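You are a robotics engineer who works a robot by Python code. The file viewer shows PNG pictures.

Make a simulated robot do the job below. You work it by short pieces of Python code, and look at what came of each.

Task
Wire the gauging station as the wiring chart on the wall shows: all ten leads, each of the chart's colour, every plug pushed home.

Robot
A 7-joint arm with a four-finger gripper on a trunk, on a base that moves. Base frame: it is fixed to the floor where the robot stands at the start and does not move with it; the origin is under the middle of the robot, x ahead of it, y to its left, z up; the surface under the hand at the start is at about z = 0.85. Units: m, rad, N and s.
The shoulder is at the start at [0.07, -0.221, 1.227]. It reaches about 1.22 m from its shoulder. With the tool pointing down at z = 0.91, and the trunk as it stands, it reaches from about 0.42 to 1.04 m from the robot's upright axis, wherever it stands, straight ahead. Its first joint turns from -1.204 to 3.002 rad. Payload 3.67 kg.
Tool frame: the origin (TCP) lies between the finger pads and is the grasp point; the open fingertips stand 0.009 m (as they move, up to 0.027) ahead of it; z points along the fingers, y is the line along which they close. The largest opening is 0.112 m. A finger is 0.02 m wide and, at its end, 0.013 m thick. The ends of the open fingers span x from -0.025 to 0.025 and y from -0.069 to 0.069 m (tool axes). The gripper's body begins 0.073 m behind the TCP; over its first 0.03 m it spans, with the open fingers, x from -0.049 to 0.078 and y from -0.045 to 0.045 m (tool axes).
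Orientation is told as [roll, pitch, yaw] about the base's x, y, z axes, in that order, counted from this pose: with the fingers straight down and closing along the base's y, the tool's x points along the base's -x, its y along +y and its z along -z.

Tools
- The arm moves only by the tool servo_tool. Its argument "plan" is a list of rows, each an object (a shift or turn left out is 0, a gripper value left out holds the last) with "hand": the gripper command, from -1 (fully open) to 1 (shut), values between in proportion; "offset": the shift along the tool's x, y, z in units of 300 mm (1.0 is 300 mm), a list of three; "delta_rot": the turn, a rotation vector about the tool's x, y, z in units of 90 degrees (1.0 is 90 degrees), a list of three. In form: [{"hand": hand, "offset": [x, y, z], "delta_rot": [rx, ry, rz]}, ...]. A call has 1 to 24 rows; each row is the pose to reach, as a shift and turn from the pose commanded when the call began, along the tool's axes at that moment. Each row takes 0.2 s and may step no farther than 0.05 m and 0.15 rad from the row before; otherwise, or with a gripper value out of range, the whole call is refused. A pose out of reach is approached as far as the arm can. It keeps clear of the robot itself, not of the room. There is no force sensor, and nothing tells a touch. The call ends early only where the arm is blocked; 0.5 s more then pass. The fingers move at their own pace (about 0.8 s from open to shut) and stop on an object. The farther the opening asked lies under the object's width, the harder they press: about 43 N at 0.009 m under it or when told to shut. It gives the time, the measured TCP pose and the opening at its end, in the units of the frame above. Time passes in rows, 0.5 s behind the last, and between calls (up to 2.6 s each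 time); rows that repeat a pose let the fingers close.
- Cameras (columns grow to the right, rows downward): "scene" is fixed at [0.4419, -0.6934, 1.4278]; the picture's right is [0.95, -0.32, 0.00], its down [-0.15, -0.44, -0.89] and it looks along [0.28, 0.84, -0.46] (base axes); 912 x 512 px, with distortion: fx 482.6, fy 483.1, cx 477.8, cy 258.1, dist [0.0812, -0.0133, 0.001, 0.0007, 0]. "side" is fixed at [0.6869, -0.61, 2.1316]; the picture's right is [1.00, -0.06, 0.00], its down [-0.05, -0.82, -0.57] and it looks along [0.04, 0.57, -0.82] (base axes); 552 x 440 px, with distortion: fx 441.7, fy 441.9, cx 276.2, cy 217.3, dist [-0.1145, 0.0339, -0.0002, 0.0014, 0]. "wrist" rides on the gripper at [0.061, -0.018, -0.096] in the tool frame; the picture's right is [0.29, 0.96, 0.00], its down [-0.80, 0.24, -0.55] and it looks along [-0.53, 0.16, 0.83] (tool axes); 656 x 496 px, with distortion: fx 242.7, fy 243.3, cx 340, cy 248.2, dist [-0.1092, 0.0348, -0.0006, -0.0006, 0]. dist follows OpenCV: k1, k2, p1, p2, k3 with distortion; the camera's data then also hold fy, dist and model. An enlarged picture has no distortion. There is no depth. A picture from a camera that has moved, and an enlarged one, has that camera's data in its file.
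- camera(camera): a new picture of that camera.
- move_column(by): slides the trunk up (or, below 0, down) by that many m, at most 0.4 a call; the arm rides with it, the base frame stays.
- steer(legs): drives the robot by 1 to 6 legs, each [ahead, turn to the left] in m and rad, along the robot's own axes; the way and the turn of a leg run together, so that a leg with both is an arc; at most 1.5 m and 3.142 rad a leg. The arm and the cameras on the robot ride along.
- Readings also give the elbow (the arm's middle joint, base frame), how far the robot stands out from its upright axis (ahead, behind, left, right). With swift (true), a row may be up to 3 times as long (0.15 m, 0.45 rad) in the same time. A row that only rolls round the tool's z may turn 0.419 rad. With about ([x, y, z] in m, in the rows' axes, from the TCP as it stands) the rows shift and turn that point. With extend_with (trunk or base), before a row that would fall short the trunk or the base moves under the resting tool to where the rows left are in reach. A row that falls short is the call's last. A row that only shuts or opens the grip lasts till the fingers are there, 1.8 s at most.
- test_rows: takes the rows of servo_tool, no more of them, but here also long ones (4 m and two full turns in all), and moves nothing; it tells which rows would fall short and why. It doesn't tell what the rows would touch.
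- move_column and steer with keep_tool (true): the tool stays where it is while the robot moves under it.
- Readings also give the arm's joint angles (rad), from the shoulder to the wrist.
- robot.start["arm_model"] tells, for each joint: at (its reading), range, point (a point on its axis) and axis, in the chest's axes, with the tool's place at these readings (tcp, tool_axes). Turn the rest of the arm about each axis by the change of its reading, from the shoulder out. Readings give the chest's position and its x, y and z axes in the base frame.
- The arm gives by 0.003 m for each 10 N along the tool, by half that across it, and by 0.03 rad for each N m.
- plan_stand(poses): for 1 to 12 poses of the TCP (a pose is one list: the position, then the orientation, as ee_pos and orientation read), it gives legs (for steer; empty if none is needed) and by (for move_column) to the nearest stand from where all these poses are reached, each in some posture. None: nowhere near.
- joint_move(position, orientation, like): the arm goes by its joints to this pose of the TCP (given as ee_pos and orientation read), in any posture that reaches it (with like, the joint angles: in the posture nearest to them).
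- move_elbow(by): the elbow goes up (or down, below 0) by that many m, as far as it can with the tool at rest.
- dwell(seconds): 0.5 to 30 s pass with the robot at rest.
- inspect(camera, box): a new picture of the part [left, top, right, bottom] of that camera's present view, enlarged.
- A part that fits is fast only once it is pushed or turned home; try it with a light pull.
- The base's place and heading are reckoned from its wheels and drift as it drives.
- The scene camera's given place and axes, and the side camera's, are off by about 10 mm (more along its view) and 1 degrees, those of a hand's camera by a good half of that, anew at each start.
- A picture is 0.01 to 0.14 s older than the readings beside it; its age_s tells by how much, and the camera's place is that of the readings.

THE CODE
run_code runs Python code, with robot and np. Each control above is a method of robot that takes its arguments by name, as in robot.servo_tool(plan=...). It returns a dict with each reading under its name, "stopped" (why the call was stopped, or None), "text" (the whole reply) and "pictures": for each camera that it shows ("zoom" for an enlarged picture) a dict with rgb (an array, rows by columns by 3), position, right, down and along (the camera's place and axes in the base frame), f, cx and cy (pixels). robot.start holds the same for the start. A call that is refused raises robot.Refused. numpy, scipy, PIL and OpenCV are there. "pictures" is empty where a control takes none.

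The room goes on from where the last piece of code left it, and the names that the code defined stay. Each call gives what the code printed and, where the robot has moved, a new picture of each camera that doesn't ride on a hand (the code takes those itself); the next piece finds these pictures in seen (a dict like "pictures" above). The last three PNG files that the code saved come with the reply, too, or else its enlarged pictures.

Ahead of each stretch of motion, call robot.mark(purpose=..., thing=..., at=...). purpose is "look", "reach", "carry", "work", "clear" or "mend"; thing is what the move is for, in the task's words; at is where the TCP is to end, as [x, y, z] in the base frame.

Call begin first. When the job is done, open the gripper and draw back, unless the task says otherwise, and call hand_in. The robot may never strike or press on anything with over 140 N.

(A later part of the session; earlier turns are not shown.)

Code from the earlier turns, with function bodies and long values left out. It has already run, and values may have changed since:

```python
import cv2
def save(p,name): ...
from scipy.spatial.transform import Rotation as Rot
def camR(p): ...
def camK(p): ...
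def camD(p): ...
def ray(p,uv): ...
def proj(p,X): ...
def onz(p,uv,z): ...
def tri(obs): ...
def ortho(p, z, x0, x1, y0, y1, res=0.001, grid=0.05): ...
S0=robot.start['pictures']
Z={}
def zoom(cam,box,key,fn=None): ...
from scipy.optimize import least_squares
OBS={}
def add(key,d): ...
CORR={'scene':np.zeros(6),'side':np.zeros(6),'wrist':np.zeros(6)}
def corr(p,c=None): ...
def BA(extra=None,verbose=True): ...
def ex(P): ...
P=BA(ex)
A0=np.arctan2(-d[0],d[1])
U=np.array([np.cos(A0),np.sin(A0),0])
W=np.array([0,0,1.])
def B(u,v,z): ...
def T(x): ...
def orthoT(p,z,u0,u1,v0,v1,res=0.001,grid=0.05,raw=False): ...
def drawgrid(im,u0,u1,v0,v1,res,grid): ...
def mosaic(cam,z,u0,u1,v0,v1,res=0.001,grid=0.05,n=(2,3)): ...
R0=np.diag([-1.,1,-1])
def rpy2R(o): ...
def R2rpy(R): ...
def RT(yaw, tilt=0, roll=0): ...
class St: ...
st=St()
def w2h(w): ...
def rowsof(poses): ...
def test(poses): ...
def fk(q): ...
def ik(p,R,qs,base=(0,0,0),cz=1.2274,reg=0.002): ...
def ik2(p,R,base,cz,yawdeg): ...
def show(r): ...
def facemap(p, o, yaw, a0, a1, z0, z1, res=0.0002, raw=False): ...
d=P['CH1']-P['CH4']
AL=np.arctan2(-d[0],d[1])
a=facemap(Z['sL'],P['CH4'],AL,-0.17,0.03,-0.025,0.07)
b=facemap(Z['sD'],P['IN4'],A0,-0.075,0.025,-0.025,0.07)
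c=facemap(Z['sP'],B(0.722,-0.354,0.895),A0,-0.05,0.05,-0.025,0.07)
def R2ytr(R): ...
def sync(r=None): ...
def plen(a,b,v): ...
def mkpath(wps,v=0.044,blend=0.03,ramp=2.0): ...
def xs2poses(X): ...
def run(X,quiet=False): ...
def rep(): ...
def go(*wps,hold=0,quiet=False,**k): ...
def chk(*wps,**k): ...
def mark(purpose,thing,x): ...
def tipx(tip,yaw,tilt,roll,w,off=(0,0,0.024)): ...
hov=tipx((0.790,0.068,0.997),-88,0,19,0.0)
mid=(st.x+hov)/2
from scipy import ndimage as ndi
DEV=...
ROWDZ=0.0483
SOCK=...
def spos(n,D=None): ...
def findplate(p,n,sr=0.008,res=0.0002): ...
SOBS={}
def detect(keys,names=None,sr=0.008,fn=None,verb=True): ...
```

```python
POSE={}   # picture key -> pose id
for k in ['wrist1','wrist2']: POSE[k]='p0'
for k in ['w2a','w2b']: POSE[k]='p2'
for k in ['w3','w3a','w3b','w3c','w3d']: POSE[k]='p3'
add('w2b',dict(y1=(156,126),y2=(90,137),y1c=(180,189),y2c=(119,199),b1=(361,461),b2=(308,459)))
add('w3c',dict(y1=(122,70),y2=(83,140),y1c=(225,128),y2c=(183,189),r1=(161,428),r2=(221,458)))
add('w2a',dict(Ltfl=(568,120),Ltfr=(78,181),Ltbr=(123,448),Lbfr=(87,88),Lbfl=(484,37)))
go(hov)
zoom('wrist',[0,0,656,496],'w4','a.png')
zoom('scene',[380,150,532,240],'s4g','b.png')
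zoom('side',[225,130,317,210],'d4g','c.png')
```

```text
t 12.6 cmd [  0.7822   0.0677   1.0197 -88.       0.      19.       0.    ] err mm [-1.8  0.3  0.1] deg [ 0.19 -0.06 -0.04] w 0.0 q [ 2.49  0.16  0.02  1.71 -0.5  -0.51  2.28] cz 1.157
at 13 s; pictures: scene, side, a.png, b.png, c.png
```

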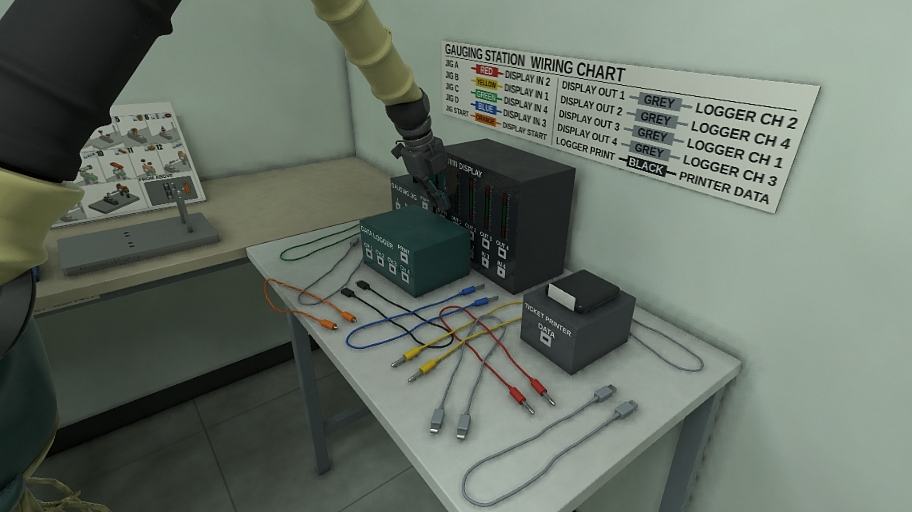

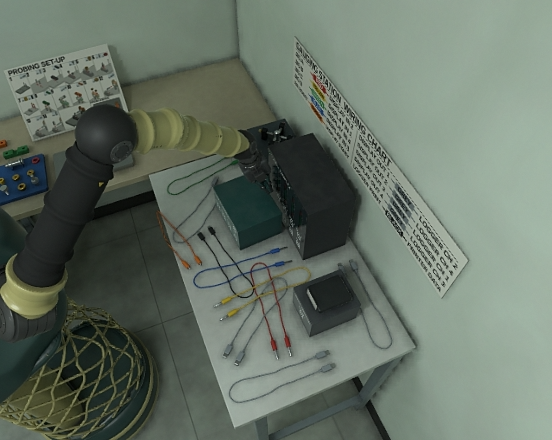

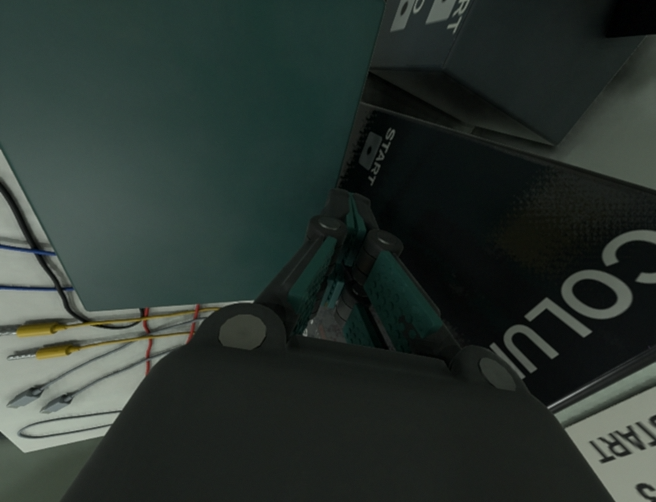

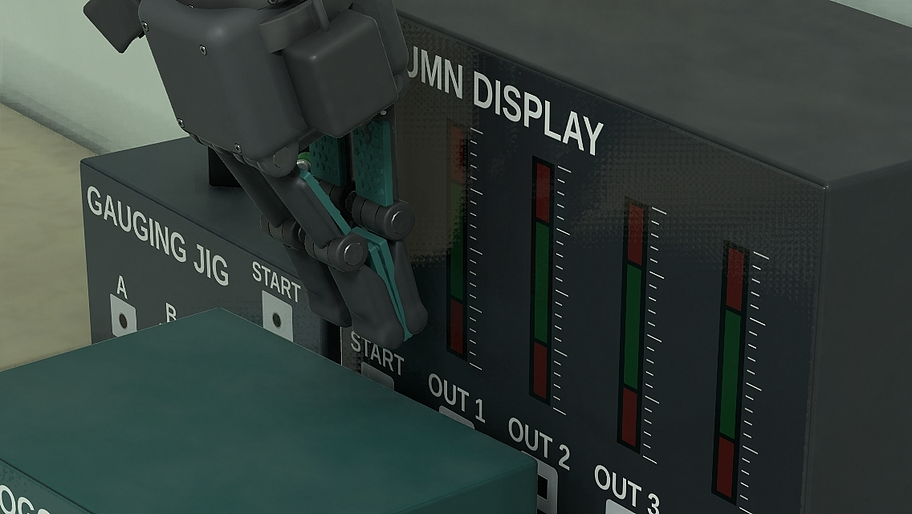

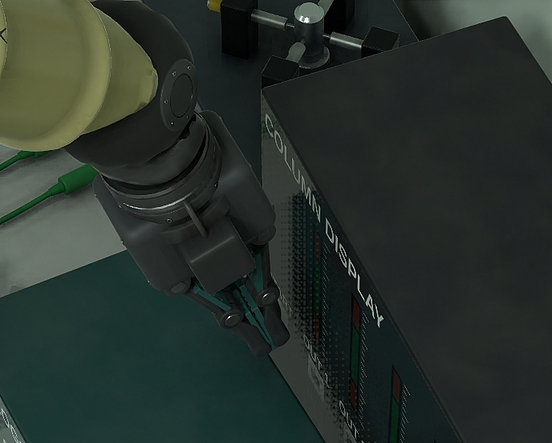

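```python
zoom('wrist',[330,0,480,200],'w4a'); zoom('wrist',[0,280,200,450],'w4b','a.png'); zoom('wrist',[290,160,420,280],'w4c','b.png')
for k in ['w4','w4a','w4b','w4c']: POSE[k]='p4'
detect(['w4a','s4g','wrist1'],sr=0.01)
SOBS['side1']={}; SOBS['w3b']={}
def toolpose(p):
    # measured tool pose from a wrist picture's nominal camera pose
    Rt=camR(p)@RC.T; return p['position']-Rt@PC,Rt
_R=rpy2R(robot.start['orientation']); 
def mount():
    Rs=[];Ps=[]
    r=robot.camera(camera='wrist'); p=r['pictures']['wrist']; print(r.keys())
    return r
r=mount(); p=r['pictures']['wrist']; Rt=rpy2R(st.last['orientation']); print(Rt.T@(p['position']-st.last['ee_pos']), Rt.T@camR(p))
p=S0['wrist']; print(_R.T@(p['position']-robot.start['ee_pos']), _R.T@camR(p))
for n,a,b in [('tip',(410,337),(273,347)),('kn near',(353,253),(233,320)),('kn far',(402,217),(268,297))]:
    X,e=tri([(corr(Z['s4g']),a),(corr(Z['d4g']),b)]); print(n,T(X),st.R.T@(X-st.p),e)
```

```text
w4a {'DS': (-5.8, 3.5)}
s4g {}
wrist1 {'IN3': (-0.8, 0.3), 'OUT3': (-1.1, 0.2), 'DS': (-3.5, 0.7), 'CH4': (0.3, -0.1), 'CH3': (-0.1, 0.3), 'CH2': (-0.2, 0.7), 'CH1': (-0.3, 1.2), 'PRINT': (-0.0, 0.2)}
dict_keys(['stopped', 'text', 'taken', 'pictures'])
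[ 0.0606 -0.0194 -0.094 ] [[ 0.2895 -0.7959 -0.5317]
 [ 0.9572  0.2421  0.1585]
 [ 0.0025 -0.5548  0.8319]]
[ 0.0609 -0.0181 -0.0969] [[ 0.2881 -0.7972 -0.5305]
 [ 0.9576  0.2395  0.1598]
 [-0.0003 -0.5541  0.8324]]
tip [0.7889 0.0419 0.9925] [-0.026  -0.0033  0.0276] [array([-2.5, -0.6]), array([1.4, 0.4])]
kn near [0.7619 0.0393 1.035 ] [-0.0277 -0.0152 -0.0214] [array([0.7, 0.4]), array([-0.6, -0.5])]
kn far [0.7845 0.039  1.0451] [-0.0288  0.0095 -0.0236] [array([-0.7, -0. ]), array([ 0.3, -0.1])]
at 13 s; pictures: a.png, b.png
```

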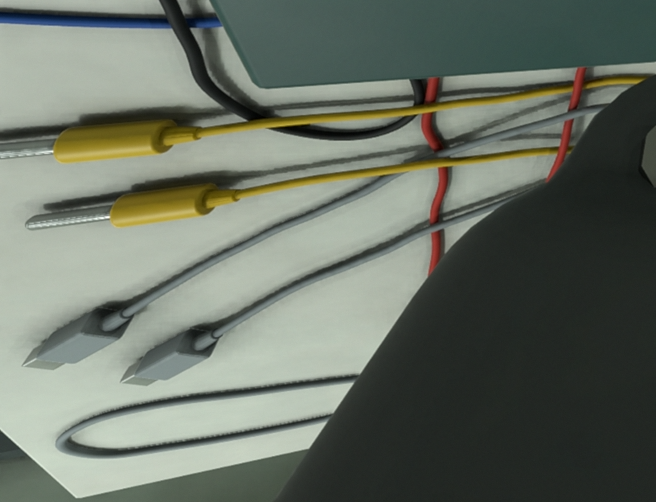

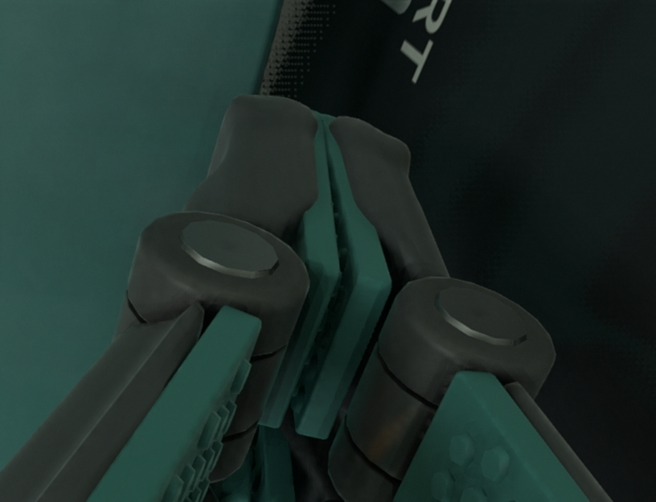

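```python
PC=np.array([0.061,-0.0183,-0.0957]); _al=-PC/np.linalg.norm(PC); _rt=np.array([0.2876,0.9578,0]); _al=np.array([-0.5312,0.1595,0.8321]); _rt=_rt-_al*(_al@_rt); _rt/=np.linalg.norm(_rt); _al/=np.linalg.norm(_al)
RC=np.stack([_rt,np.cross(_al,_rt),_al],1)
TP={} # pose id -> (p,R) best prior of tool pose
def avgpose(l,w):
    w=np.array(w,float)/sum(w); return sum(wi*p for wi,(p,R) in zip(w,l)),Rot.from_matrix([R for p,R in l]).mean(w).as_matrix()
def setcam(p,tp):
    p['position']=tp[0]+tp[1]@PC; p['right'],p['down'],p['along']=(tp[1]@RC).T
TP['p0']=avgpose([toolpose(Z['wrist1']),(np.array(robot.start['ee_pos']),rpy2R(robot.start['orientation']))],[1,1])
TP['p2']=avgpose([toolpose(Z['w2a']),(np.array([0.5145,0.1667,1.2137]),rpy2R([0.001,-0.002,-0.012]))],[1,1])
TP['p3']=avgpose([toolpose(Z['w3a']),(B(*(mid[:3]+[-.0009,.0004,-.0002])),RT(*(mid[3:6]+[-.07,.12,.1]))),(B(*mid[:3]),RT(*mid[3:6]))],[1,1,1.5])
TP['p4']=avgpose([toolpose(Z['w4a']),(np.array(st.last['ee_pos']),rpy2R(st.last['orientation'])),(st.p,st.R)],[1,1,1.5])
for k,i in POSE.items(): setcam(Z[k],TP[i])
add('w4b',dict(y2=(28,223),y1c=(113,141),y2c=(163,206),g1=(25,362),g2=(124,380),Ltfr=(256,86)))
del OBS['ftip']; del OBS['DATA']
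for n in list(SOCK): OBS.pop(n,None)
# gripper marks: name->(param indices, signs)
GP0=np.array([0.02,0.042,-0.087,-0.13, 0.027,0.0124,-0.0225])
def gpt(g,n):
    return {'sLb':(g[0],-g[1],g[2]),'sRb':(-g[0],-g[1],g[2]),'sLt':(g[0],-g[1],g[3]),'sRt':(-g[0],-g[1],g[3]),
            'k--':(-g[4],-g[5],g[6]),'k-+':(-g[4],g[5],g[6]),'k+-':(g[4],-g[5],g[6]),'k++':(g[4],g[5],g[6])}[n]
GOBS=[('s3g','p3',dict(sLt=(302,119),sRt=(383,127),sLb=(317,211),sRb=(396,218))),('s4g','p4',{'sRt':(204,51),'sRb':(238,148),'sLb':(181,121),'sLt':(149,26),'k--':(353,253),'k-+':(402,217)}),
      ('d4g','p4',{'k--':(233,320),'k-+':(268,297)}),('w4c','p4',{'k+-':(229,246),'k++':(482,309)}),('g1','p0',dict(sLb=(415,142),sRb=(539,142))),('g2','p0',dict(sLb=(241,295),sRb=(301,292),sLt=(226,251),sRt=(287,249)))]
DP={i:np.zeros(6) for i in TP}; EPOCH={}
def tpose(i,d=None):
    d=DP[i] if d is None else d; p,R=TP[i]; return p+d[:3],Rot.from_rotvec(d[3:]).as_matrix()@R
def BA2(skip=(),verbose=True):
    global ROWDZ,GP0,P
    names=[n for n in OBS if len({POSE.get(k,Z[k]['cam']) for k,_ in OBS[n]})>=2]
    X0=np.array([tri([(corr(Z[k]),uv) for k,uv in OBS[n]])[0] for n in names])
    cams=['scene','side','wrist']; pids=list(TP); devs=list(DEV)
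    bykey={}
    for i,n in enumerate(names):
        for k,uv in OBS[n]: bykey.setdefault(k,[]).append((i,uv))
    v0=np.r_[np.concatenate([CORR[c] for c in cams]),np.concatenate([DP[i] for i in pids]),np.concatenate([np.r_[DEV[d]['o'],DEV[d]['yaw'],DEV[d]['sp']] for d in devs]),ROWDZ,GP0,X0.ravel()]
    D0={d:dict(DEV[d]) for d in devs}
    def unpack(v):
        C=dict(zip(cams,v[:18].reshape(3,6))); j=18
        Dp=dict(zip(pids,v[j:j+6*len(pids)].reshape(-1,6))); j+=6*len(pids)
        D={d:dict(o=x[:3],yaw=x[3],sp=x[4]) for d,x in zip(devs,v[j:j+5*len(devs)].reshape(-1,5))}; j+=5*len(devs)
        return C,Dp,D,v[j],v[j+1:j+8],v[j+8:].reshape(-1,3)
    keys=set(bykey)|{k for k in SOBS if SOBS[k]}|{g[0] for g in GOBS}
    def res(v,det=False):
        global ROWDZ
        C,Dp,D,ROWDZ,g,X=unpack(v); out=[];dd={}; tp={i:tpose(i,Dp[i]) for i in pids}; Q={}
        for k in keys:
            q=dict(Z[k])
            if k in POSE: setcam(q,tp[POSE[k]])
            Q[k]=corr(q,C[q['cam']])
        for k,l in bykey.items():
            e=proj(Q[k],X[[i for i,_ in l]]).reshape(-1,2)-np.array([uv for _,uv in l]); out.append(e.ravel()/1.8); dd[k]={names[i]:ee for (i,_),ee in zip(l,e)}
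        for k,l in SOBS.items():
            if not l: continue
            DD=dict(D); DD['L']=D[EPOCH.get(k,'L')]
            e=proj(Q[k],[spos(n,DD) for n in l]).reshape(-1,2)-np.array(list(l.values())); out.append(e.ravel()/0.5); dd['S'+k]=dict(zip(l,e))
        for k,i,l in GOBS:
            e=proj(Q[k],[tp[i][0]+tp[i][1]@np.array(gpt(g,n)) for n in l]).reshape(-1,2)-np.array(list(l.values())); out.append(e.ravel()/1.2); dd['G'+k]=dict(zip(l,e))
        for c in cams: out.append(C[c]/((0.55 if c=='wrist' else 1)*np.array([.007,.007,.012,.015,.015,.015])))
        for i in pids: out.append(Dp[i]/(np.array([.004,.004,.0007,.0015,.0015,.01]) if i=='p0' else np.array([.0006]*3+[.0015]*3)))
        Pp=dict(zip(names,X)); out.append(np.array(ex(Pp)))
        out.append([(D['P']['yaw']-D0['P']['yaw'])/.01,D['P']['sp']/.001,(D['P']['o']-Pp['Pbfr'])@U/.001]); out.append([(D[d]['sp']-D['L']['sp'])/1e-5 for d in devs if d[0]=='L']+[0])
        return dd if det else np.concatenate(out)
    s=least_squares(res,v0,loss='soft_l1',x_scale=0.001,max_nfev=25)
    C,Dp,D,ROWDZ,GP0,X=unpack(s.x); dd=res(s.x,True)
    CORR.update(C); DP.update(Dp); DEV.update(D); P=dict(zip(names,X))
    cov=np.linalg.pinv(s.jac.T@s.jac)
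    if verbose:
        print(CORR,'\nsd he',np.sqrt(np.diag(cov))[12:18]); print({i:np.round(DP[i]*1e3,1) for i in pids}); print(GP0,ROWDZ)
        print({k:round(float(np.sqrt((np.array(list(d.values()))**2).mean())),2) for k,d in dd.items()})
        print([(k,n,np.round(x,1)) for k,d in dd.items() for n,x in d.items() if np.abs(x).max()>3])
        for d in devs: print(d,T(DEV[d]['o']),round(np.degrees(DEV[d]['yaw']-A0),2),round(DEV[d]['sp'],5))
import time; t0=time.time(); BA2(); print(time.time()-t0)
for n in ['Ltfl','Ltfr','Ltbr','Ltbl','Lbfr','Dbfr','Dtfl','Dtfr','b1','b2','y1','y1c','r1','g1']: print(n,T(P[n]))
```

```text
{'scene': array([ 0.0004,  0.0014, -0.0002, -0.017 ,  0.0238, -0.0112]), 'side': array([ 0.0002, -0.0049,  0.0016,  0.0084,  0.0034,  0.0057]), 'wrist': array([-0.0019, -0.0002, -0.0077,  0.0041,  0.0103,  0.001 ])} 
sd he [0.0004 0.0017 0.0026 0.0022 0.0027 0.0034]
{'p0': array([0.6, 0.3, 0.2, 0.7, 2.5, 0. ]), 'p2': array([-0.1,  0.2,  0.5,  0.3, -0.2,  0.4]), 'p3': array([ 0.9, -2.5, -1. , -0.1, -1.1, -0.6]), 'p4': array([-0.7, -1.3, -1.6, -1. ,  0.5,  2.1])}
[ 0.0192  0.0406 -0.0858 -0.1276  0.0265  0.0122 -0.0225] 0.04841095340678203
{'scene1': 0.86, 'wrist1': 0.75, 'side1': 0.81, 'w2a': 1.38, 'w4b': 2.35, 'w2b': 0.77, 'scene3': 0.47, 'scene2': 0.93, 'side2': 0.76, 'wrist2': 1.09, 'w3c': 0.95, 'SsL': 0.12, 'SsD': 0.47, 'SsP': 0.11, 'Sscene1': 0.17, 'Sw2a': 0.19, 'Sw3a': 0.47, 'Sw3d': 0.28, 'Sw4a': 1.26, 'Swrist1': 0.38, 'Gs3g': 0.57, 'Gs4g': 1.76, 'Gd4g': 0.55, 'Gw4c': 2.3, 'Gg1': 0.64, 'Gg2': 2.79}
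[('w2a', 'Lbfl', array([-3.6,  0.1])), ('w4b', 'g1', array([5.6, 3. ])), ('w4b', 'g2', array([4.7, 1.4])), ('Gs4g', 'sLt', array([-4.1, -0. ])), ('Gs4g', 'k-+', array([-0.7,  3.9])), ('Gw4c', 'k++', array([0.2, 4.5])), ('Gg2', 'sRb', array([-6.8, -0.9]))]
D [ 0.8202 -0.1158  0.8871] -0.1 0.05647
L [ 0.6381 -0.0086  0.8879] 4.29 0.04794
J [0.8322 0.2064 0.8862] -0.02 0.0481
P [ 0.7218 -0.3474  0.8921] 0.0 0.0
24.563759088516235
Ltfl [0.6258 0.166  0.9625]
Ltfr [ 0.6423 -0.0404  0.9618]
Ltbr [ 0.7984 -0.0295  0.9621]
Ltbl [0.7843 0.1785 0.9612]
Lbfr [ 0.642  -0.0406  0.849 ]
Dbfr [ 0.8214 -0.1585  0.8475]
Dtfl [0.8204 0.1355 1.1089]
Dtfr [ 0.8192 -0.1609  1.1098]
b1 [ 0.7931 -0.0929  0.8502]
b2 [ 0.7873 -0.1466  0.848 ]
y1 [ 0.492  -0.2036  0.8527]
y1c [ 0.5343 -0.1979  0.854 ]
r1 [ 0.6108 -0.4341  0.8532]
g1 [ 0.4672 -0.3676  0.8543]
at 13 s; pictures: none, as the robot has not moved
```

```python
for di in (4.04,4.07):
    SOCK['DS']=('D',di,1,'o'); BA2()
X,e=tri([(corr(Z['s4g']),(410,337)),(corr(Z['d4g']),(273,347))]); print('seam',T(X),e)
tp=tpose('p4'); print(T(tp[0])-hov[:3],R2ytr(tp[1]),tp[1].T@(X-tp[0]))
for n in ['Ltbr','Ltbl','Dbfr','Dtfl','Dtfr']: print(n,T(P[n]))
```

```text
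{'scene': array([-0.0029,  0.0029,  0.0031, -0.0111,  0.0262, -0.0116]), 'side': array([-0.0067, -0.0025,  0.0021,  0.0129,  0.008 ,  0.0047]), 'wrist': array([-0.0023,  0.0013, -0.0105,  0.0007,  0.0138,  0.0055])} 
sd he [0.0004 0.0017 0.0024 0.002  0.0021 0.003 ]
{'p0': array([-0. ,  0.1, -0. ,  0.2,  1.2, -0.7]), 'p2': array([-0.1,  0.2,  0.4,  0.2, -0.1, -0.5]), 'p3': array([ 0.5, -1.5, -0.5,  0. , -1. , -0.8]), 'p4': array([-0.3,  0.4,  0. , -0.6,  0.8,  4.3])}
[ 0.0191  0.0403 -0.088  -0.1298  0.0265  0.0122 -0.0257] 0.048041855317899944
{'scene1': 0.81, 'wrist1': 0.86, 'side1': 1.04, 'w2a': 0.99, 'w4b': 1.68, 'w2b': 0.81, 'scene3': 0.39, 'scene2': 0.72, 'side2': 0.84, 'wrist2': 0.61, 'w3c': 0.85, 'SsL': 0.06, 'SsD': 0.11, 'SsP': 0.0, 'Sscene1': 0.08, 'Sw2a': 0.08, 'Sw3a': 0.1, 'Sw3d': 0.1, 'Sw4a': 0.14, 'Swrist1': 0.1, 'Gs3g': 0.5, 'Gs4g': 1.61, 'Gd4g': 0.5, 'Gw4c': 1.58, 'Gg1': 0.23, 'Gg2': 2.47}
[('side1', 'Dtfr', array([ 3.1, -0.7])), ('w4b', 'g1', array([4.1, 2. ])), ('w4b', 'g2', array([3. , 0.4])), ('Gs4g', 'sLt', array([-3.5, -0.2])), ('Gs4g', 'k-+', array([-1.4,  3.5])), ('Gg2', 'sRb', array([-5.6, -0.3])), ('Gg2', 'sLt', array([3.9, 0.8]))]
D [ 0.8199 -0.1144  0.8925] -0.47 0.05589
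L [ 0.6389 -0.0073  0.8926] 3.98 0.04796
J [0.833  0.2072 0.8919] -0.4 0.04819
P [ 0.7272 -0.34    0.8906] 0.0 0.0
{'scene': array([-0.0032,  0.0027,  0.0033, -0.0114,  0.0265, -0.0115]), 'side': array([-0.007 , -0.002 ,  0.0022,  0.0132,  0.0082,  0.0049]), 'wrist': array([-0.0023,  0.0012, -0.0107,  0.0007,  0.0136,  0.0055])} 
sd he [0.0004 0.0017 0.0025 0.002  0.0022 0.0031]
{'p0': array([-0.1,  0. , -0. ,  0.3,  1.1, -0.8]), 'p2': array([-0. ,  0.2,  0.4,  0.2, -0.2, -0.8]), 'p3': array([ 0.4, -1.5, -0.4,  0.2, -0.9, -0.5]), 'p4': array([-0.3,  0.5,  0. , -0.8,  0.9,  4.6])}
[ 0.0191  0.0404 -0.088  -0.1297  0.0265  0.0122 -0.0256] 0.04804643645822124
{'scene1': 0.8, 'wrist1': 0.86, 'side1': 1.03, 'w2a': 0.99, 'w4b': 1.61, 'w2b': 0.79, 'scene3': 0.38, 'scene2': 0.71, 'side2': 0.86, 'wrist2': 0.63, 'w3c': 0.81, 'SsL': 0.09, 'SsD': 0.43, 'SsP': 0.0, 'Sscene1': 0.1, 'Sw2a': 0.08, 'Sw3a': 0.08, 'Sw3d': 0.43, 'Sw4a': 0.16, 'Swrist1': 0.16, 'Gs3g': 0.51, 'Gs4g': 1.59, 'Gd4g': 0.49, 'Gw4c': 1.57, 'Gg1': 0.23, 'Gg2': 2.48}
[('side1', 'Dtfr', array([ 3.1, -0.7])), ('w4b', 'g1', array([3.8, 2.1])), ('Gs4g', 'sLt', array([-3.6, -0.2])), ('Gs4g', 'k-+', array([-1.2,  3.4])), ('Gg2', 'sRb', array([-5.6, -0.3])), ('Gg2', 'sLt', array([3.9, 0.8]))]
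D [ 0.8198 -0.1142  0.8925] -0.47 0.05549
L [ 0.6388 -0.0074  0.8926] 3.97 0.04794
J [0.8328 0.2073 0.892 ] -0.39 0.04821
P [ 0.727  -0.34    0.8906] 0.0 0.0
seam [0.7895 0.0441 0.9967] [array([-2.6, -0.6]), array([1.5, 0.5])]
[-0.0013  0.0006 -0.0005] [-87.5867   0.0171  18.8748] [-0.0246 -0.      0.0238]
Ltbr [ 0.7988 -0.0286  0.9667]
Ltbl [0.7857 0.1798 0.9661]
Dbfr [ 0.8207 -0.1577  0.8533]
Dtfl [0.8208 0.1372 1.1126]
Dtfr [ 0.8204 -0.1578  1.1125]
at 13 s; pictures: none, as the robot has not moved
```

```python
SOCK['DS']=('D',4.036,1,'o')
a=hov.copy(); a[:3]+=[0.018,0.02,-0.022]
b=hov.copy(); b[:3]+=[0.0183,0.02,-0.039]
mark('reach','data logger',b)
go(a,b,v=0.015,blend=0.008)
zoom('scene',[400,170,552,260],'t','a.png'); zoom('side',[235,150,327,230],'t','b.png'); zoom('wrist',[270,130,440,290],'t','c.png')
```

```text
t 14.1 cmd [  0.8005   0.0877   0.9807 -88.       0.      19.       0.    ] err mm [1.4 0.3 1.7] deg [0.35 0.06 0.19] w 0.0 q [ 2.4   0.14  0.03  1.64 -0.5  -0.49  2.29] cz 1.1566
at 14 s; pictures: scene, side, a.png, b.png, c.png
```

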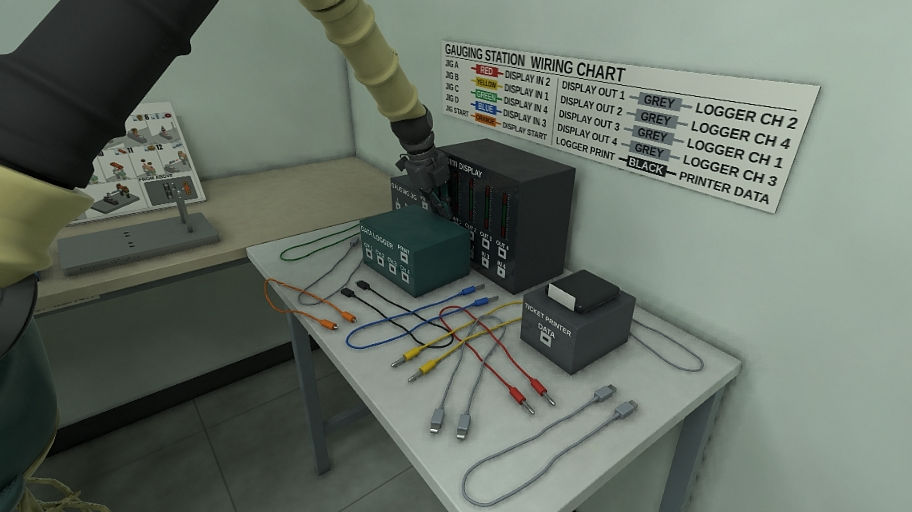

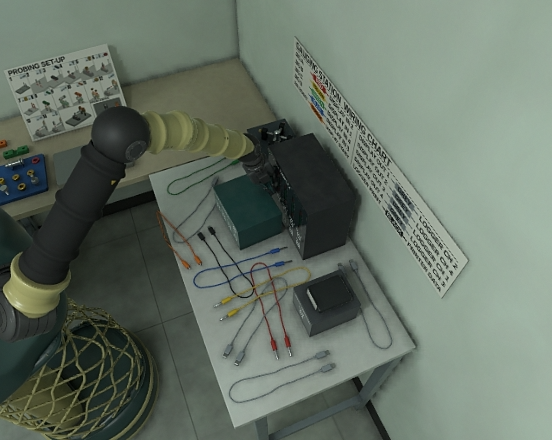

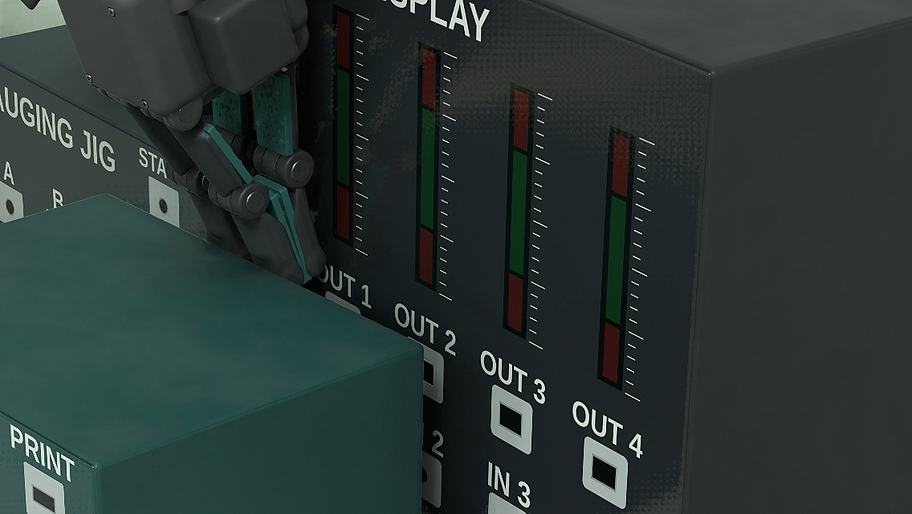

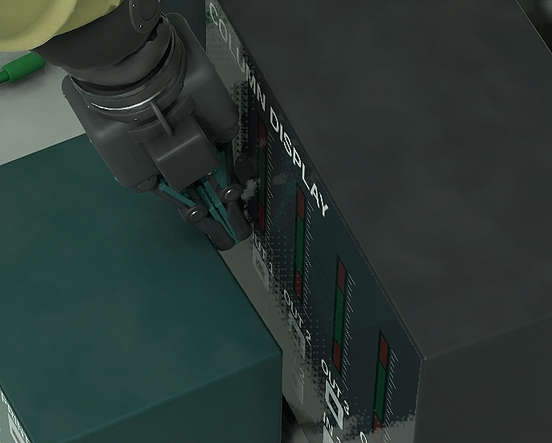

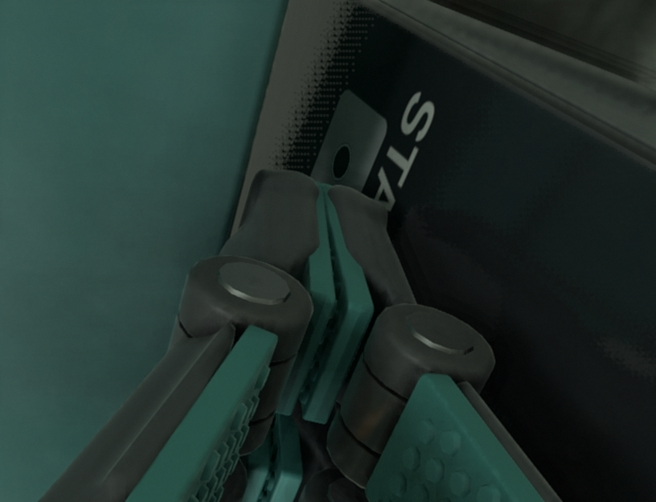

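```python
def devshift(dev='L',names=('CH1','CH2','CH3','CH4','PRINT'),sr=0.012):
    pts=proj(corr(dict(S0['scene'],cam='scene')),[spos(n) for n in names]).reshape(-1,2); lo=pts.min(0)-20; hi=pts.max(0)+20
    zoom('scene',[int(lo[0]),int(lo[1]),int(hi[0]),int(hi[1])],'t')
    out={}
    for n in names:
        f=findplate(Z['t'],n,sr)
        if f['ok']: out[n]=onz(corr(Z['t']),f['uv'],spos(n)[2])-spos(n)
    return {n:np.round(T(x)*1e3,1) for n,x in out.items()}
c=st.x.copy(); c[:3]+=[-0.009,0,-0.004]
mark('work','data logger',c+[-0.095,0,-0.006,0,0,0,0])
go(c,v=0.005)
print(devshift())
```

```text
t 15.1 cmd [  0.7915   0.0877   0.9767 -88.       0.      19.       0.    ] err mm [8.2 0.2 5.5] deg [1.33 0.43 1.  ] w 0.0 q [ 2.41  0.13  0.03  1.66 -0.51 -0.46  2.29] cz 1.1564
{'CH1': array([-0.1, -0.3,  0. ]), 'CH2': array([-0.1, -0.2,  0. ]), 'CH3': array([-0.1, -0.2,  0. ]), 'CH4': array([-0.1, -0.2,  0. ]), 'PRINT': array([-0.1, -0.2,  0. ])}
at 15 s; pictures: scene, side, 092_zoom.png
```

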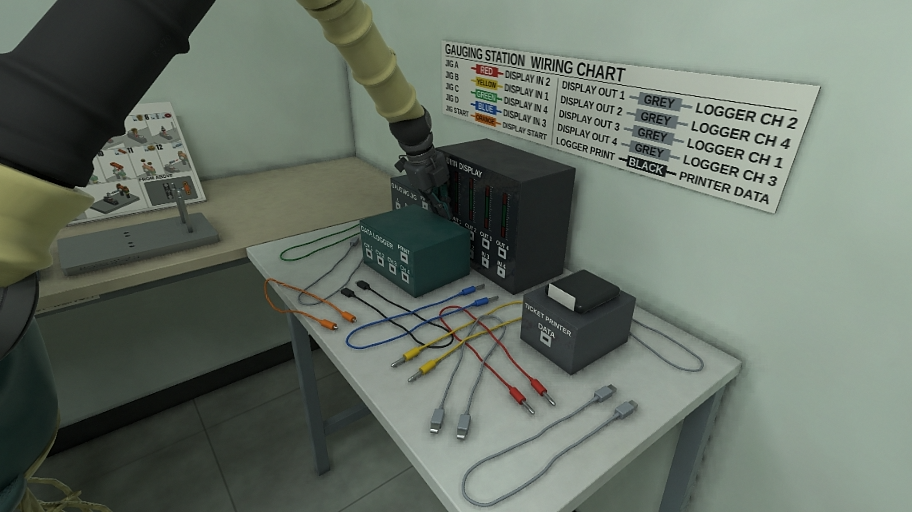

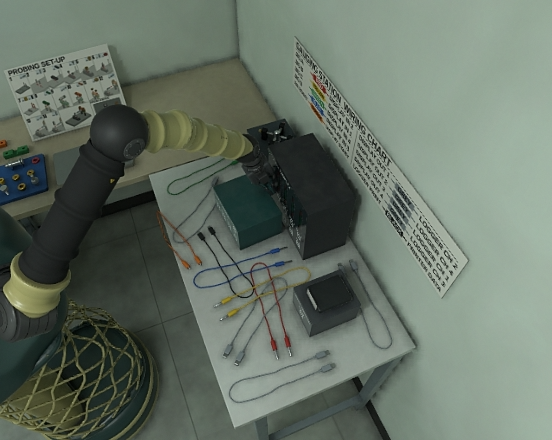

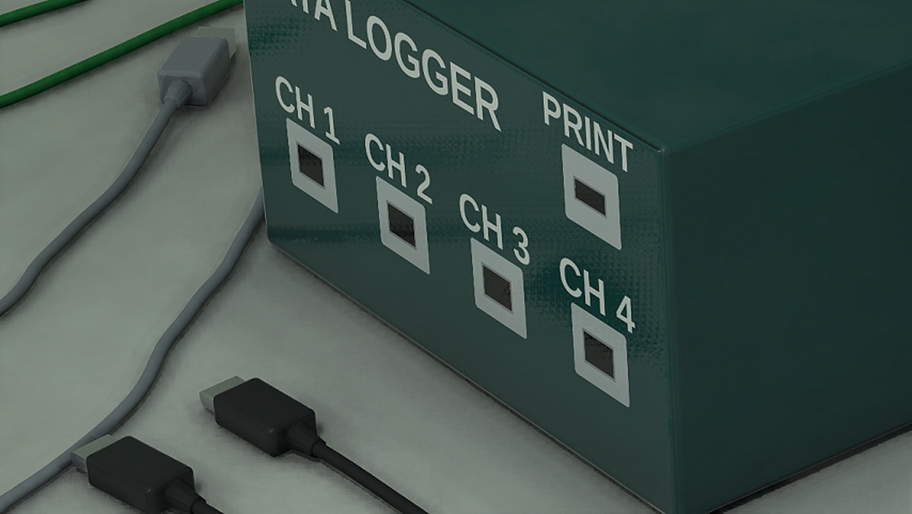

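```python
zoom('scene',[345,215,445,290],'t'); 
for n in ['CH1','CH2','CH3','CH4','PRINT']:
    print(n,np.round((findplate(Z['t'],n)['d']-findplate(Z['sL'],n)['d'])*1e3,2))
zoom('scene',[350,190,520,305],'t2')
g=lambda p:cv2.cvtColor(p['rgb'],cv2.COLOR_RGB2GRAY).astype(np.float32)
a_,b_=g(Z['scene1']),g(Z['t2']); b_*=np.median(a_)/np.median(b_)
save(np.clip(128+4*(b_-a_),0,255).astype(np.uint8),'a.png')
zoom('side',[235,150,327,230],'t','b.png'); zoom('wrist',[270,130,440,290],'t','c.png')
```

```text
CH1 [-0.   -0.01]
CH2 [-0.01 -0.01]
CH3 [-0.01 -0.01]
CH4 [-0.01 -0.01]
PRINT [-0.01 -0.01]
at 15 s; pictures: a.png, b.png, c.png
```

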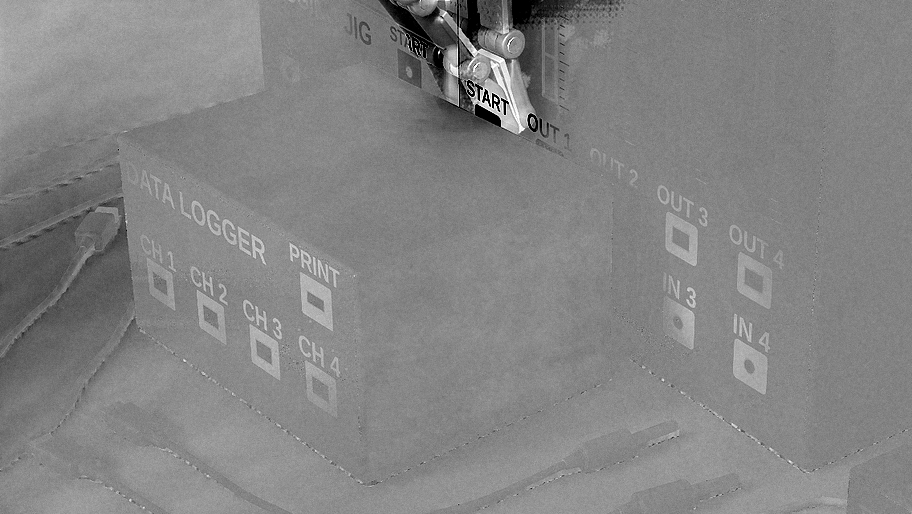

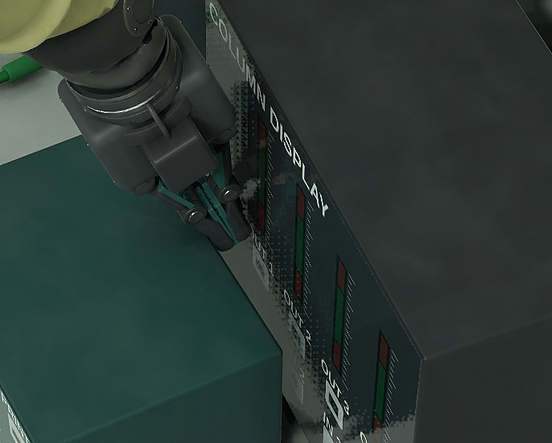

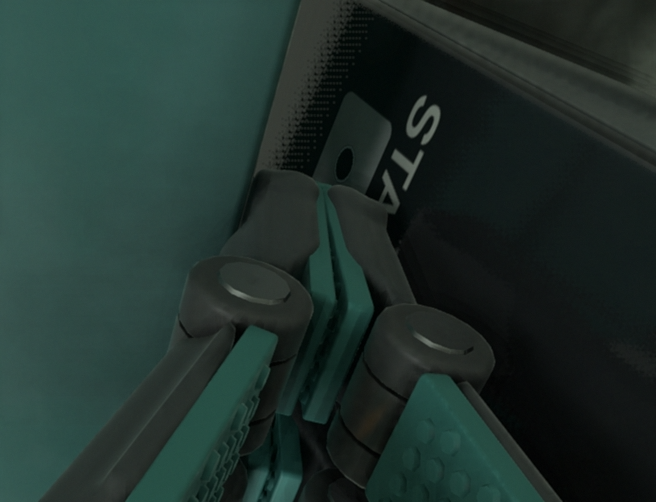

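```python
for i in range(3):
    zoom('scene',[345,215,445,290],'t'); zoom('scene',[450,220,540,290],'t2')
    print('L',np.round(np.mean([(findplate(Z['t'],n)['d']-findplate(Z['sL'],n)['d'])*1e3 for n in ['CH1','CH2','CH3','CH4','PRINT']],0),4),'D',np.round(np.mean([(findplate(Z['t2'],n)['d']-findplate(Z['sD'],n)['d'])*1e3 for n in ['IN3','IN4','OUT3','OUT4']],0),4))
zoom('scene',[380,255,532,310],'t','a.png')
zoom('scene',[500,330,652,385],'t','b.png')
```

```text
L [-0.0066 -0.0068] D [ 0.0006 -0.    ]
L [-0.007  -0.0064] D [ 0.0007 -0.0004]
L [-0.006  -0.0055] D [ 0.0005 -0.    ]
at 15 s; pictures: a.png, b.png
```

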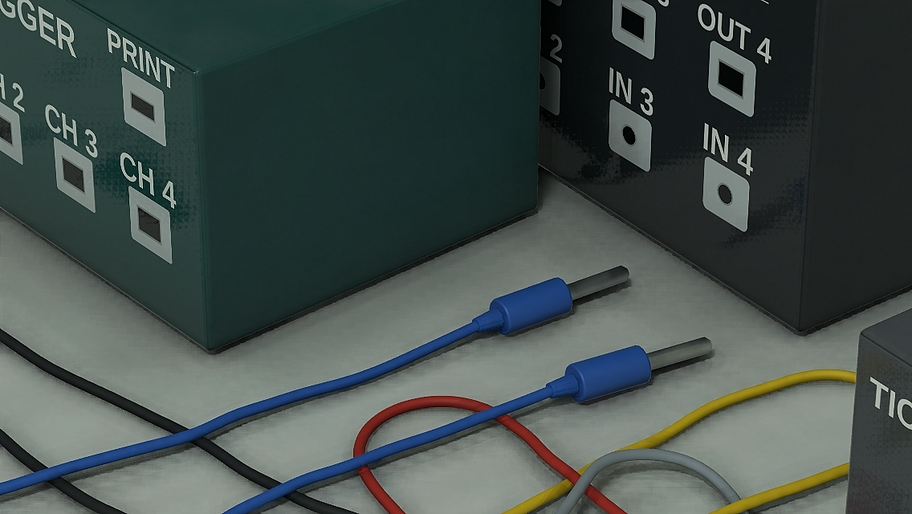

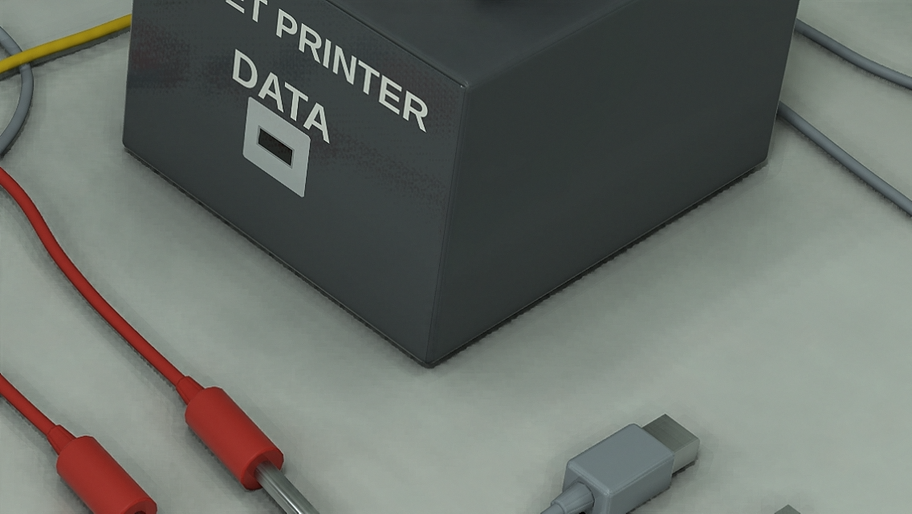

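```python
c=st.x.copy(); c[:3]+=[-0.004,0,0.0045]
go(c,v=0.005)
print(devshift())
zoom('scene',[345,215,445,290],'t')
print('L',np.round(np.mean([(findplate(Z['t'],n)['d']-findplate(Z['sL'],n)['d'])*1e3 for n in ['CH1','CH2','CH3','CH4','PRINT']],0),4))
zoom('scene',[400,170,552,260],'t','a.png')
```

```text
t 15.9 cmd [  0.7875   0.0877   0.9812 -88.       0.      19.       0.    ] err mm [4.8 1.8 0.7] deg [1.21 0.24 0.77] w 0.0 q [ 2.42  0.12  0.03  1.68 -0.5  -0.46  2.3 ] cz 1.1561
{'CH2': array([-6.9, -0. ,  0. ]), 'CH3': array([-6.8,  0. ,  0. ]), 'CH4': array([-6.6,  0.1,  0. ]), 'PRINT': array([-6.6,  0.1,  0. ])}
L [-7.4779 -6.9496]
at 16 s; pictures: scene, side, a.png
```

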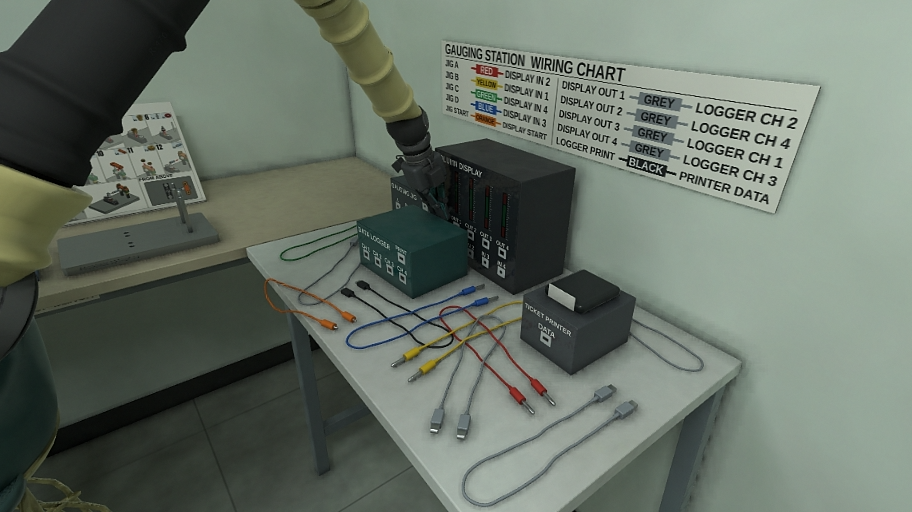

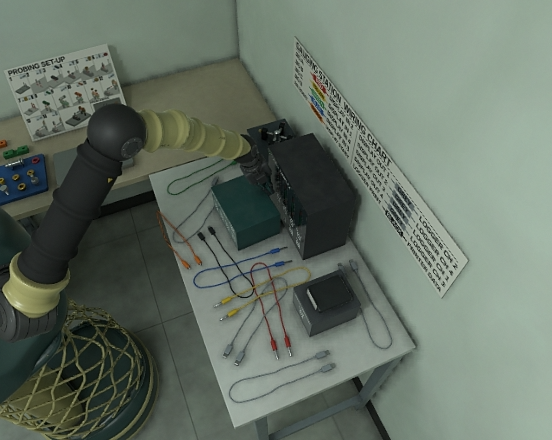

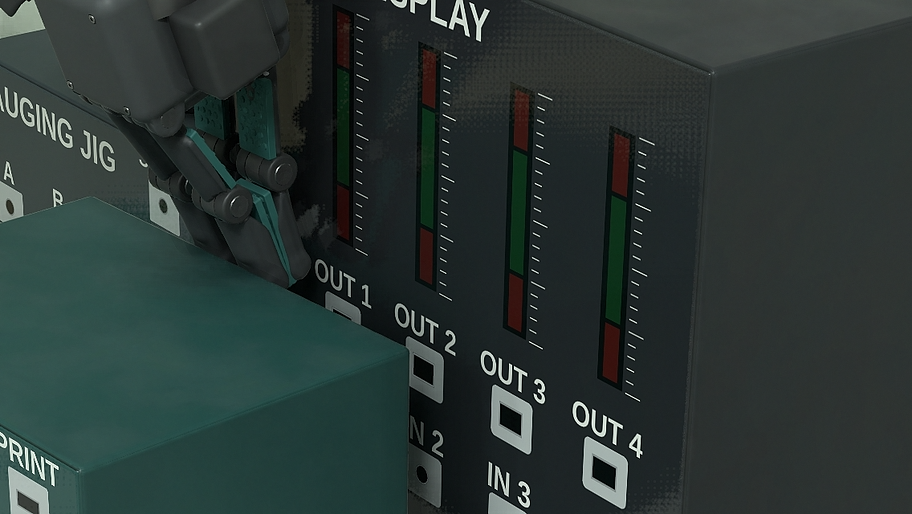

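```python
DEV['L0']=dict(DEV['L']); 
for k in SOBS: EPOCH[k]='L0'
L0c=np.mean([P[n] for n in ['Ltfl','Ltfr','Ltbr','Ltbl']],0); print('logger start centre',T(L0c))
c=st.x.copy(); c[:3]+=[-0.095,-0.008,-0.001]
mark('work','data logger',c)
go(c,v=0.014)
DEV['L']=dict(DEV['L0']); DEV['L']['o']=DEV['L0']['o']+B(-0.100,-0.003,0)
print(devshift(sr=0.02))
zoom('side',[150,120,350,320],'t','a.png'); zoom('scene',[250,190,540,370],'t','b.png')
```

```text
logger start centre [0.7137 0.07   0.9663]
t 18.1 cmd [  0.6925   0.0797   0.9802 -88.       0.      19.       0.    ] err mm [5.8 1.2 0.7] deg [ 0.29 -0.12  0.48] w 0.0 q [ 2.53  0.04  0.    1.92 -0.5  -0.33  2.39] cz 1.1565
{'CH1': array([-0.9, -0.5,  0. ]), 'CH2': array([-2.1, -0.5,  0. ]), 'CH3': array([-3.2, -0.5,  0. ]), 'CH4': array([-4.4, -0.5,  0. ]), 'PRINT': array([-4.4, -0.5,  0. ])}
at 18 s; pictures: scene, side, a.png, b.png
```

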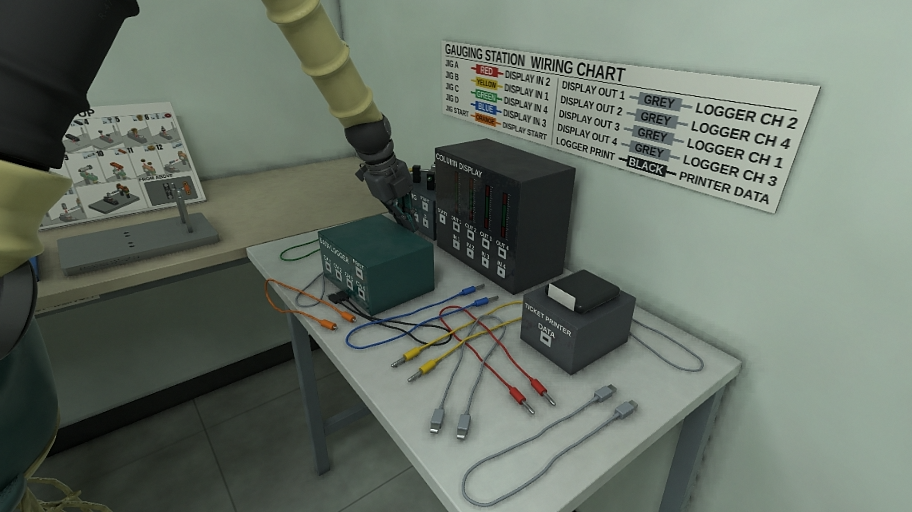

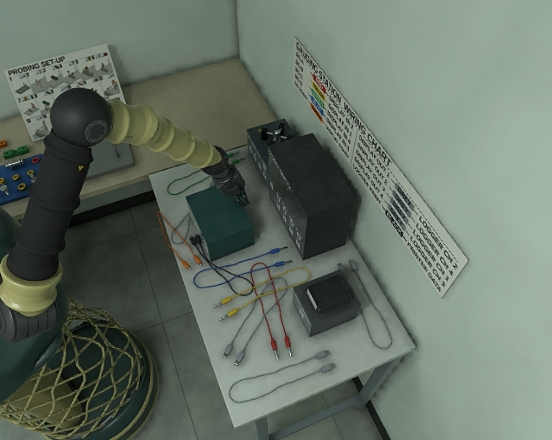

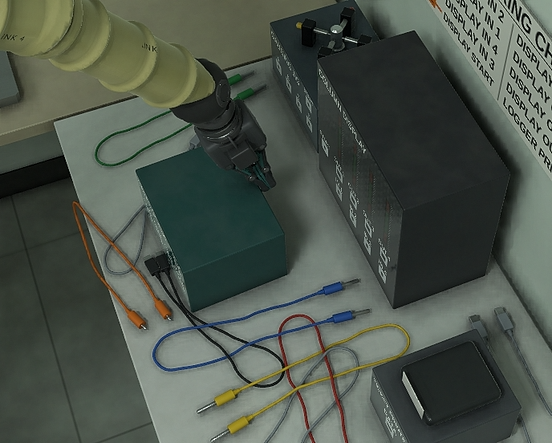

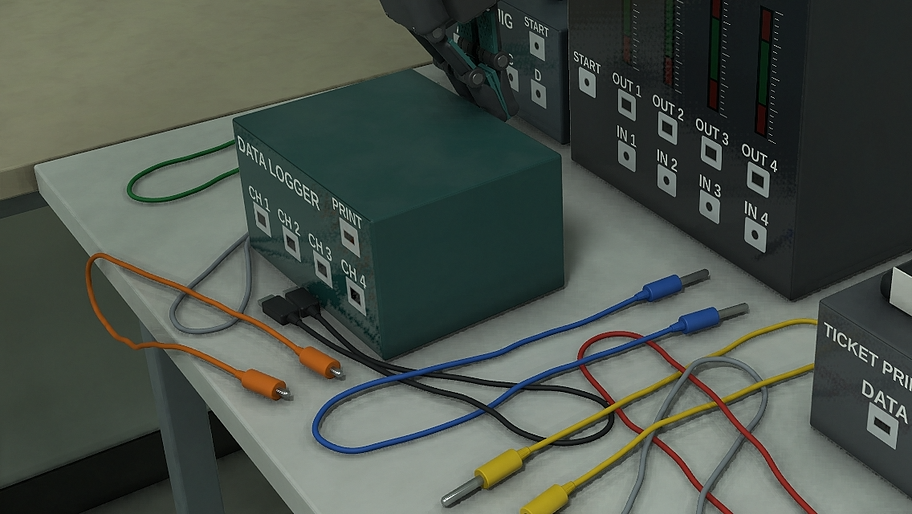

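```python
ZT=0.854
def snap(key,cam,box,fn=None):
    p=zoom(cam,box,key,fn)
    if cam=='wrist':
        pid='t%.1f'%st.last['time']
        if pid not in TPW:
            TPW[pid]=avgpose([toolpose(p),(np.array(st.last['ee_pos']),rpy2R(st.last['orientation'])),(st.p,st.R)],[1,1,1.5])
        setcam(p,TPW[pid]); p['pid']=pid
    return p
TPW={}
SZ={'scene':(912,512),'side':(552,440),'wrist':(656,496)}
def basecam(cam):
    p=dict(S0[cam],cam=cam)
    if cam=='wrist': setcam(p,(st.p,st.R))
    return p
def around(key,cam,pts,pad=0.02,fn=None):
    p=corr(basecam(cam)); pts=np.array(pts,float).reshape(-1,3); uv=proj(p,pts).reshape(-1,2)
    m=pad*p['f']/np.linalg.norm(pts.mean(0)-p['position']); Wd,H=SZ[cam]
    lo=uv.min(0)-m; hi=uv.max(0)+m; c=(lo+hi)/2; h=np.maximum((hi-lo)/2,[Wd/14,H/14]); lo=np.clip(c-h,0,[Wd-20,H-20]); hi=np.clip(c+h,20,[Wd,H])
    return snap(key,cam,[int(lo[0]),int(lo[1]),int(hi[0]),int(hi[1])],fn)
a=st.x.copy(); a[:3]+=[0.02,0,0.012]
b=np.array([0.735,0.02,1.005,-55,3,11,0.015]); c=np.array([0.725,-0.092,0.985,-5,8,1,0.036]); d=np.array([0.715,-0.092,0.935,0,8,0,0.036])
mark('clear','data logger',a); print(chk(a,b,c,d))
mark('reach','blue lead',d)
go(a,b,c,d)
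snap('w5','wrist',[0,0,656,496],'a.png')
around('w5a','wrist',[B(0.72,-0.092,0.86),B(0.795,-0.092,0.86),B(0.72,-0.145,0.86),B(0.795,-0.145,0.86)],0.01,'b.png')
around('s5a','scene',[B(0.70,-0.092,0.86),B(0.795,-0.092,0.86),B(0.795,-0.145,0.86),B(0.715,-0.092,0.93)],0.01,'c.png')
```

```text
every row is in reach
t 22.3 cmd [ 0.715 -0.092  0.935  0.     8.     0.     0.036] err mm [ 1.3  0.5 -1.4] deg [-0.15  0.08  0.23] w 0.0356 q [ 2.51  0.67  0.14  1.89 -1.08 -0.73  0.98] cz 1.1563
at 22 s; pictures: scene, side, a.png, b.png, c.png
```

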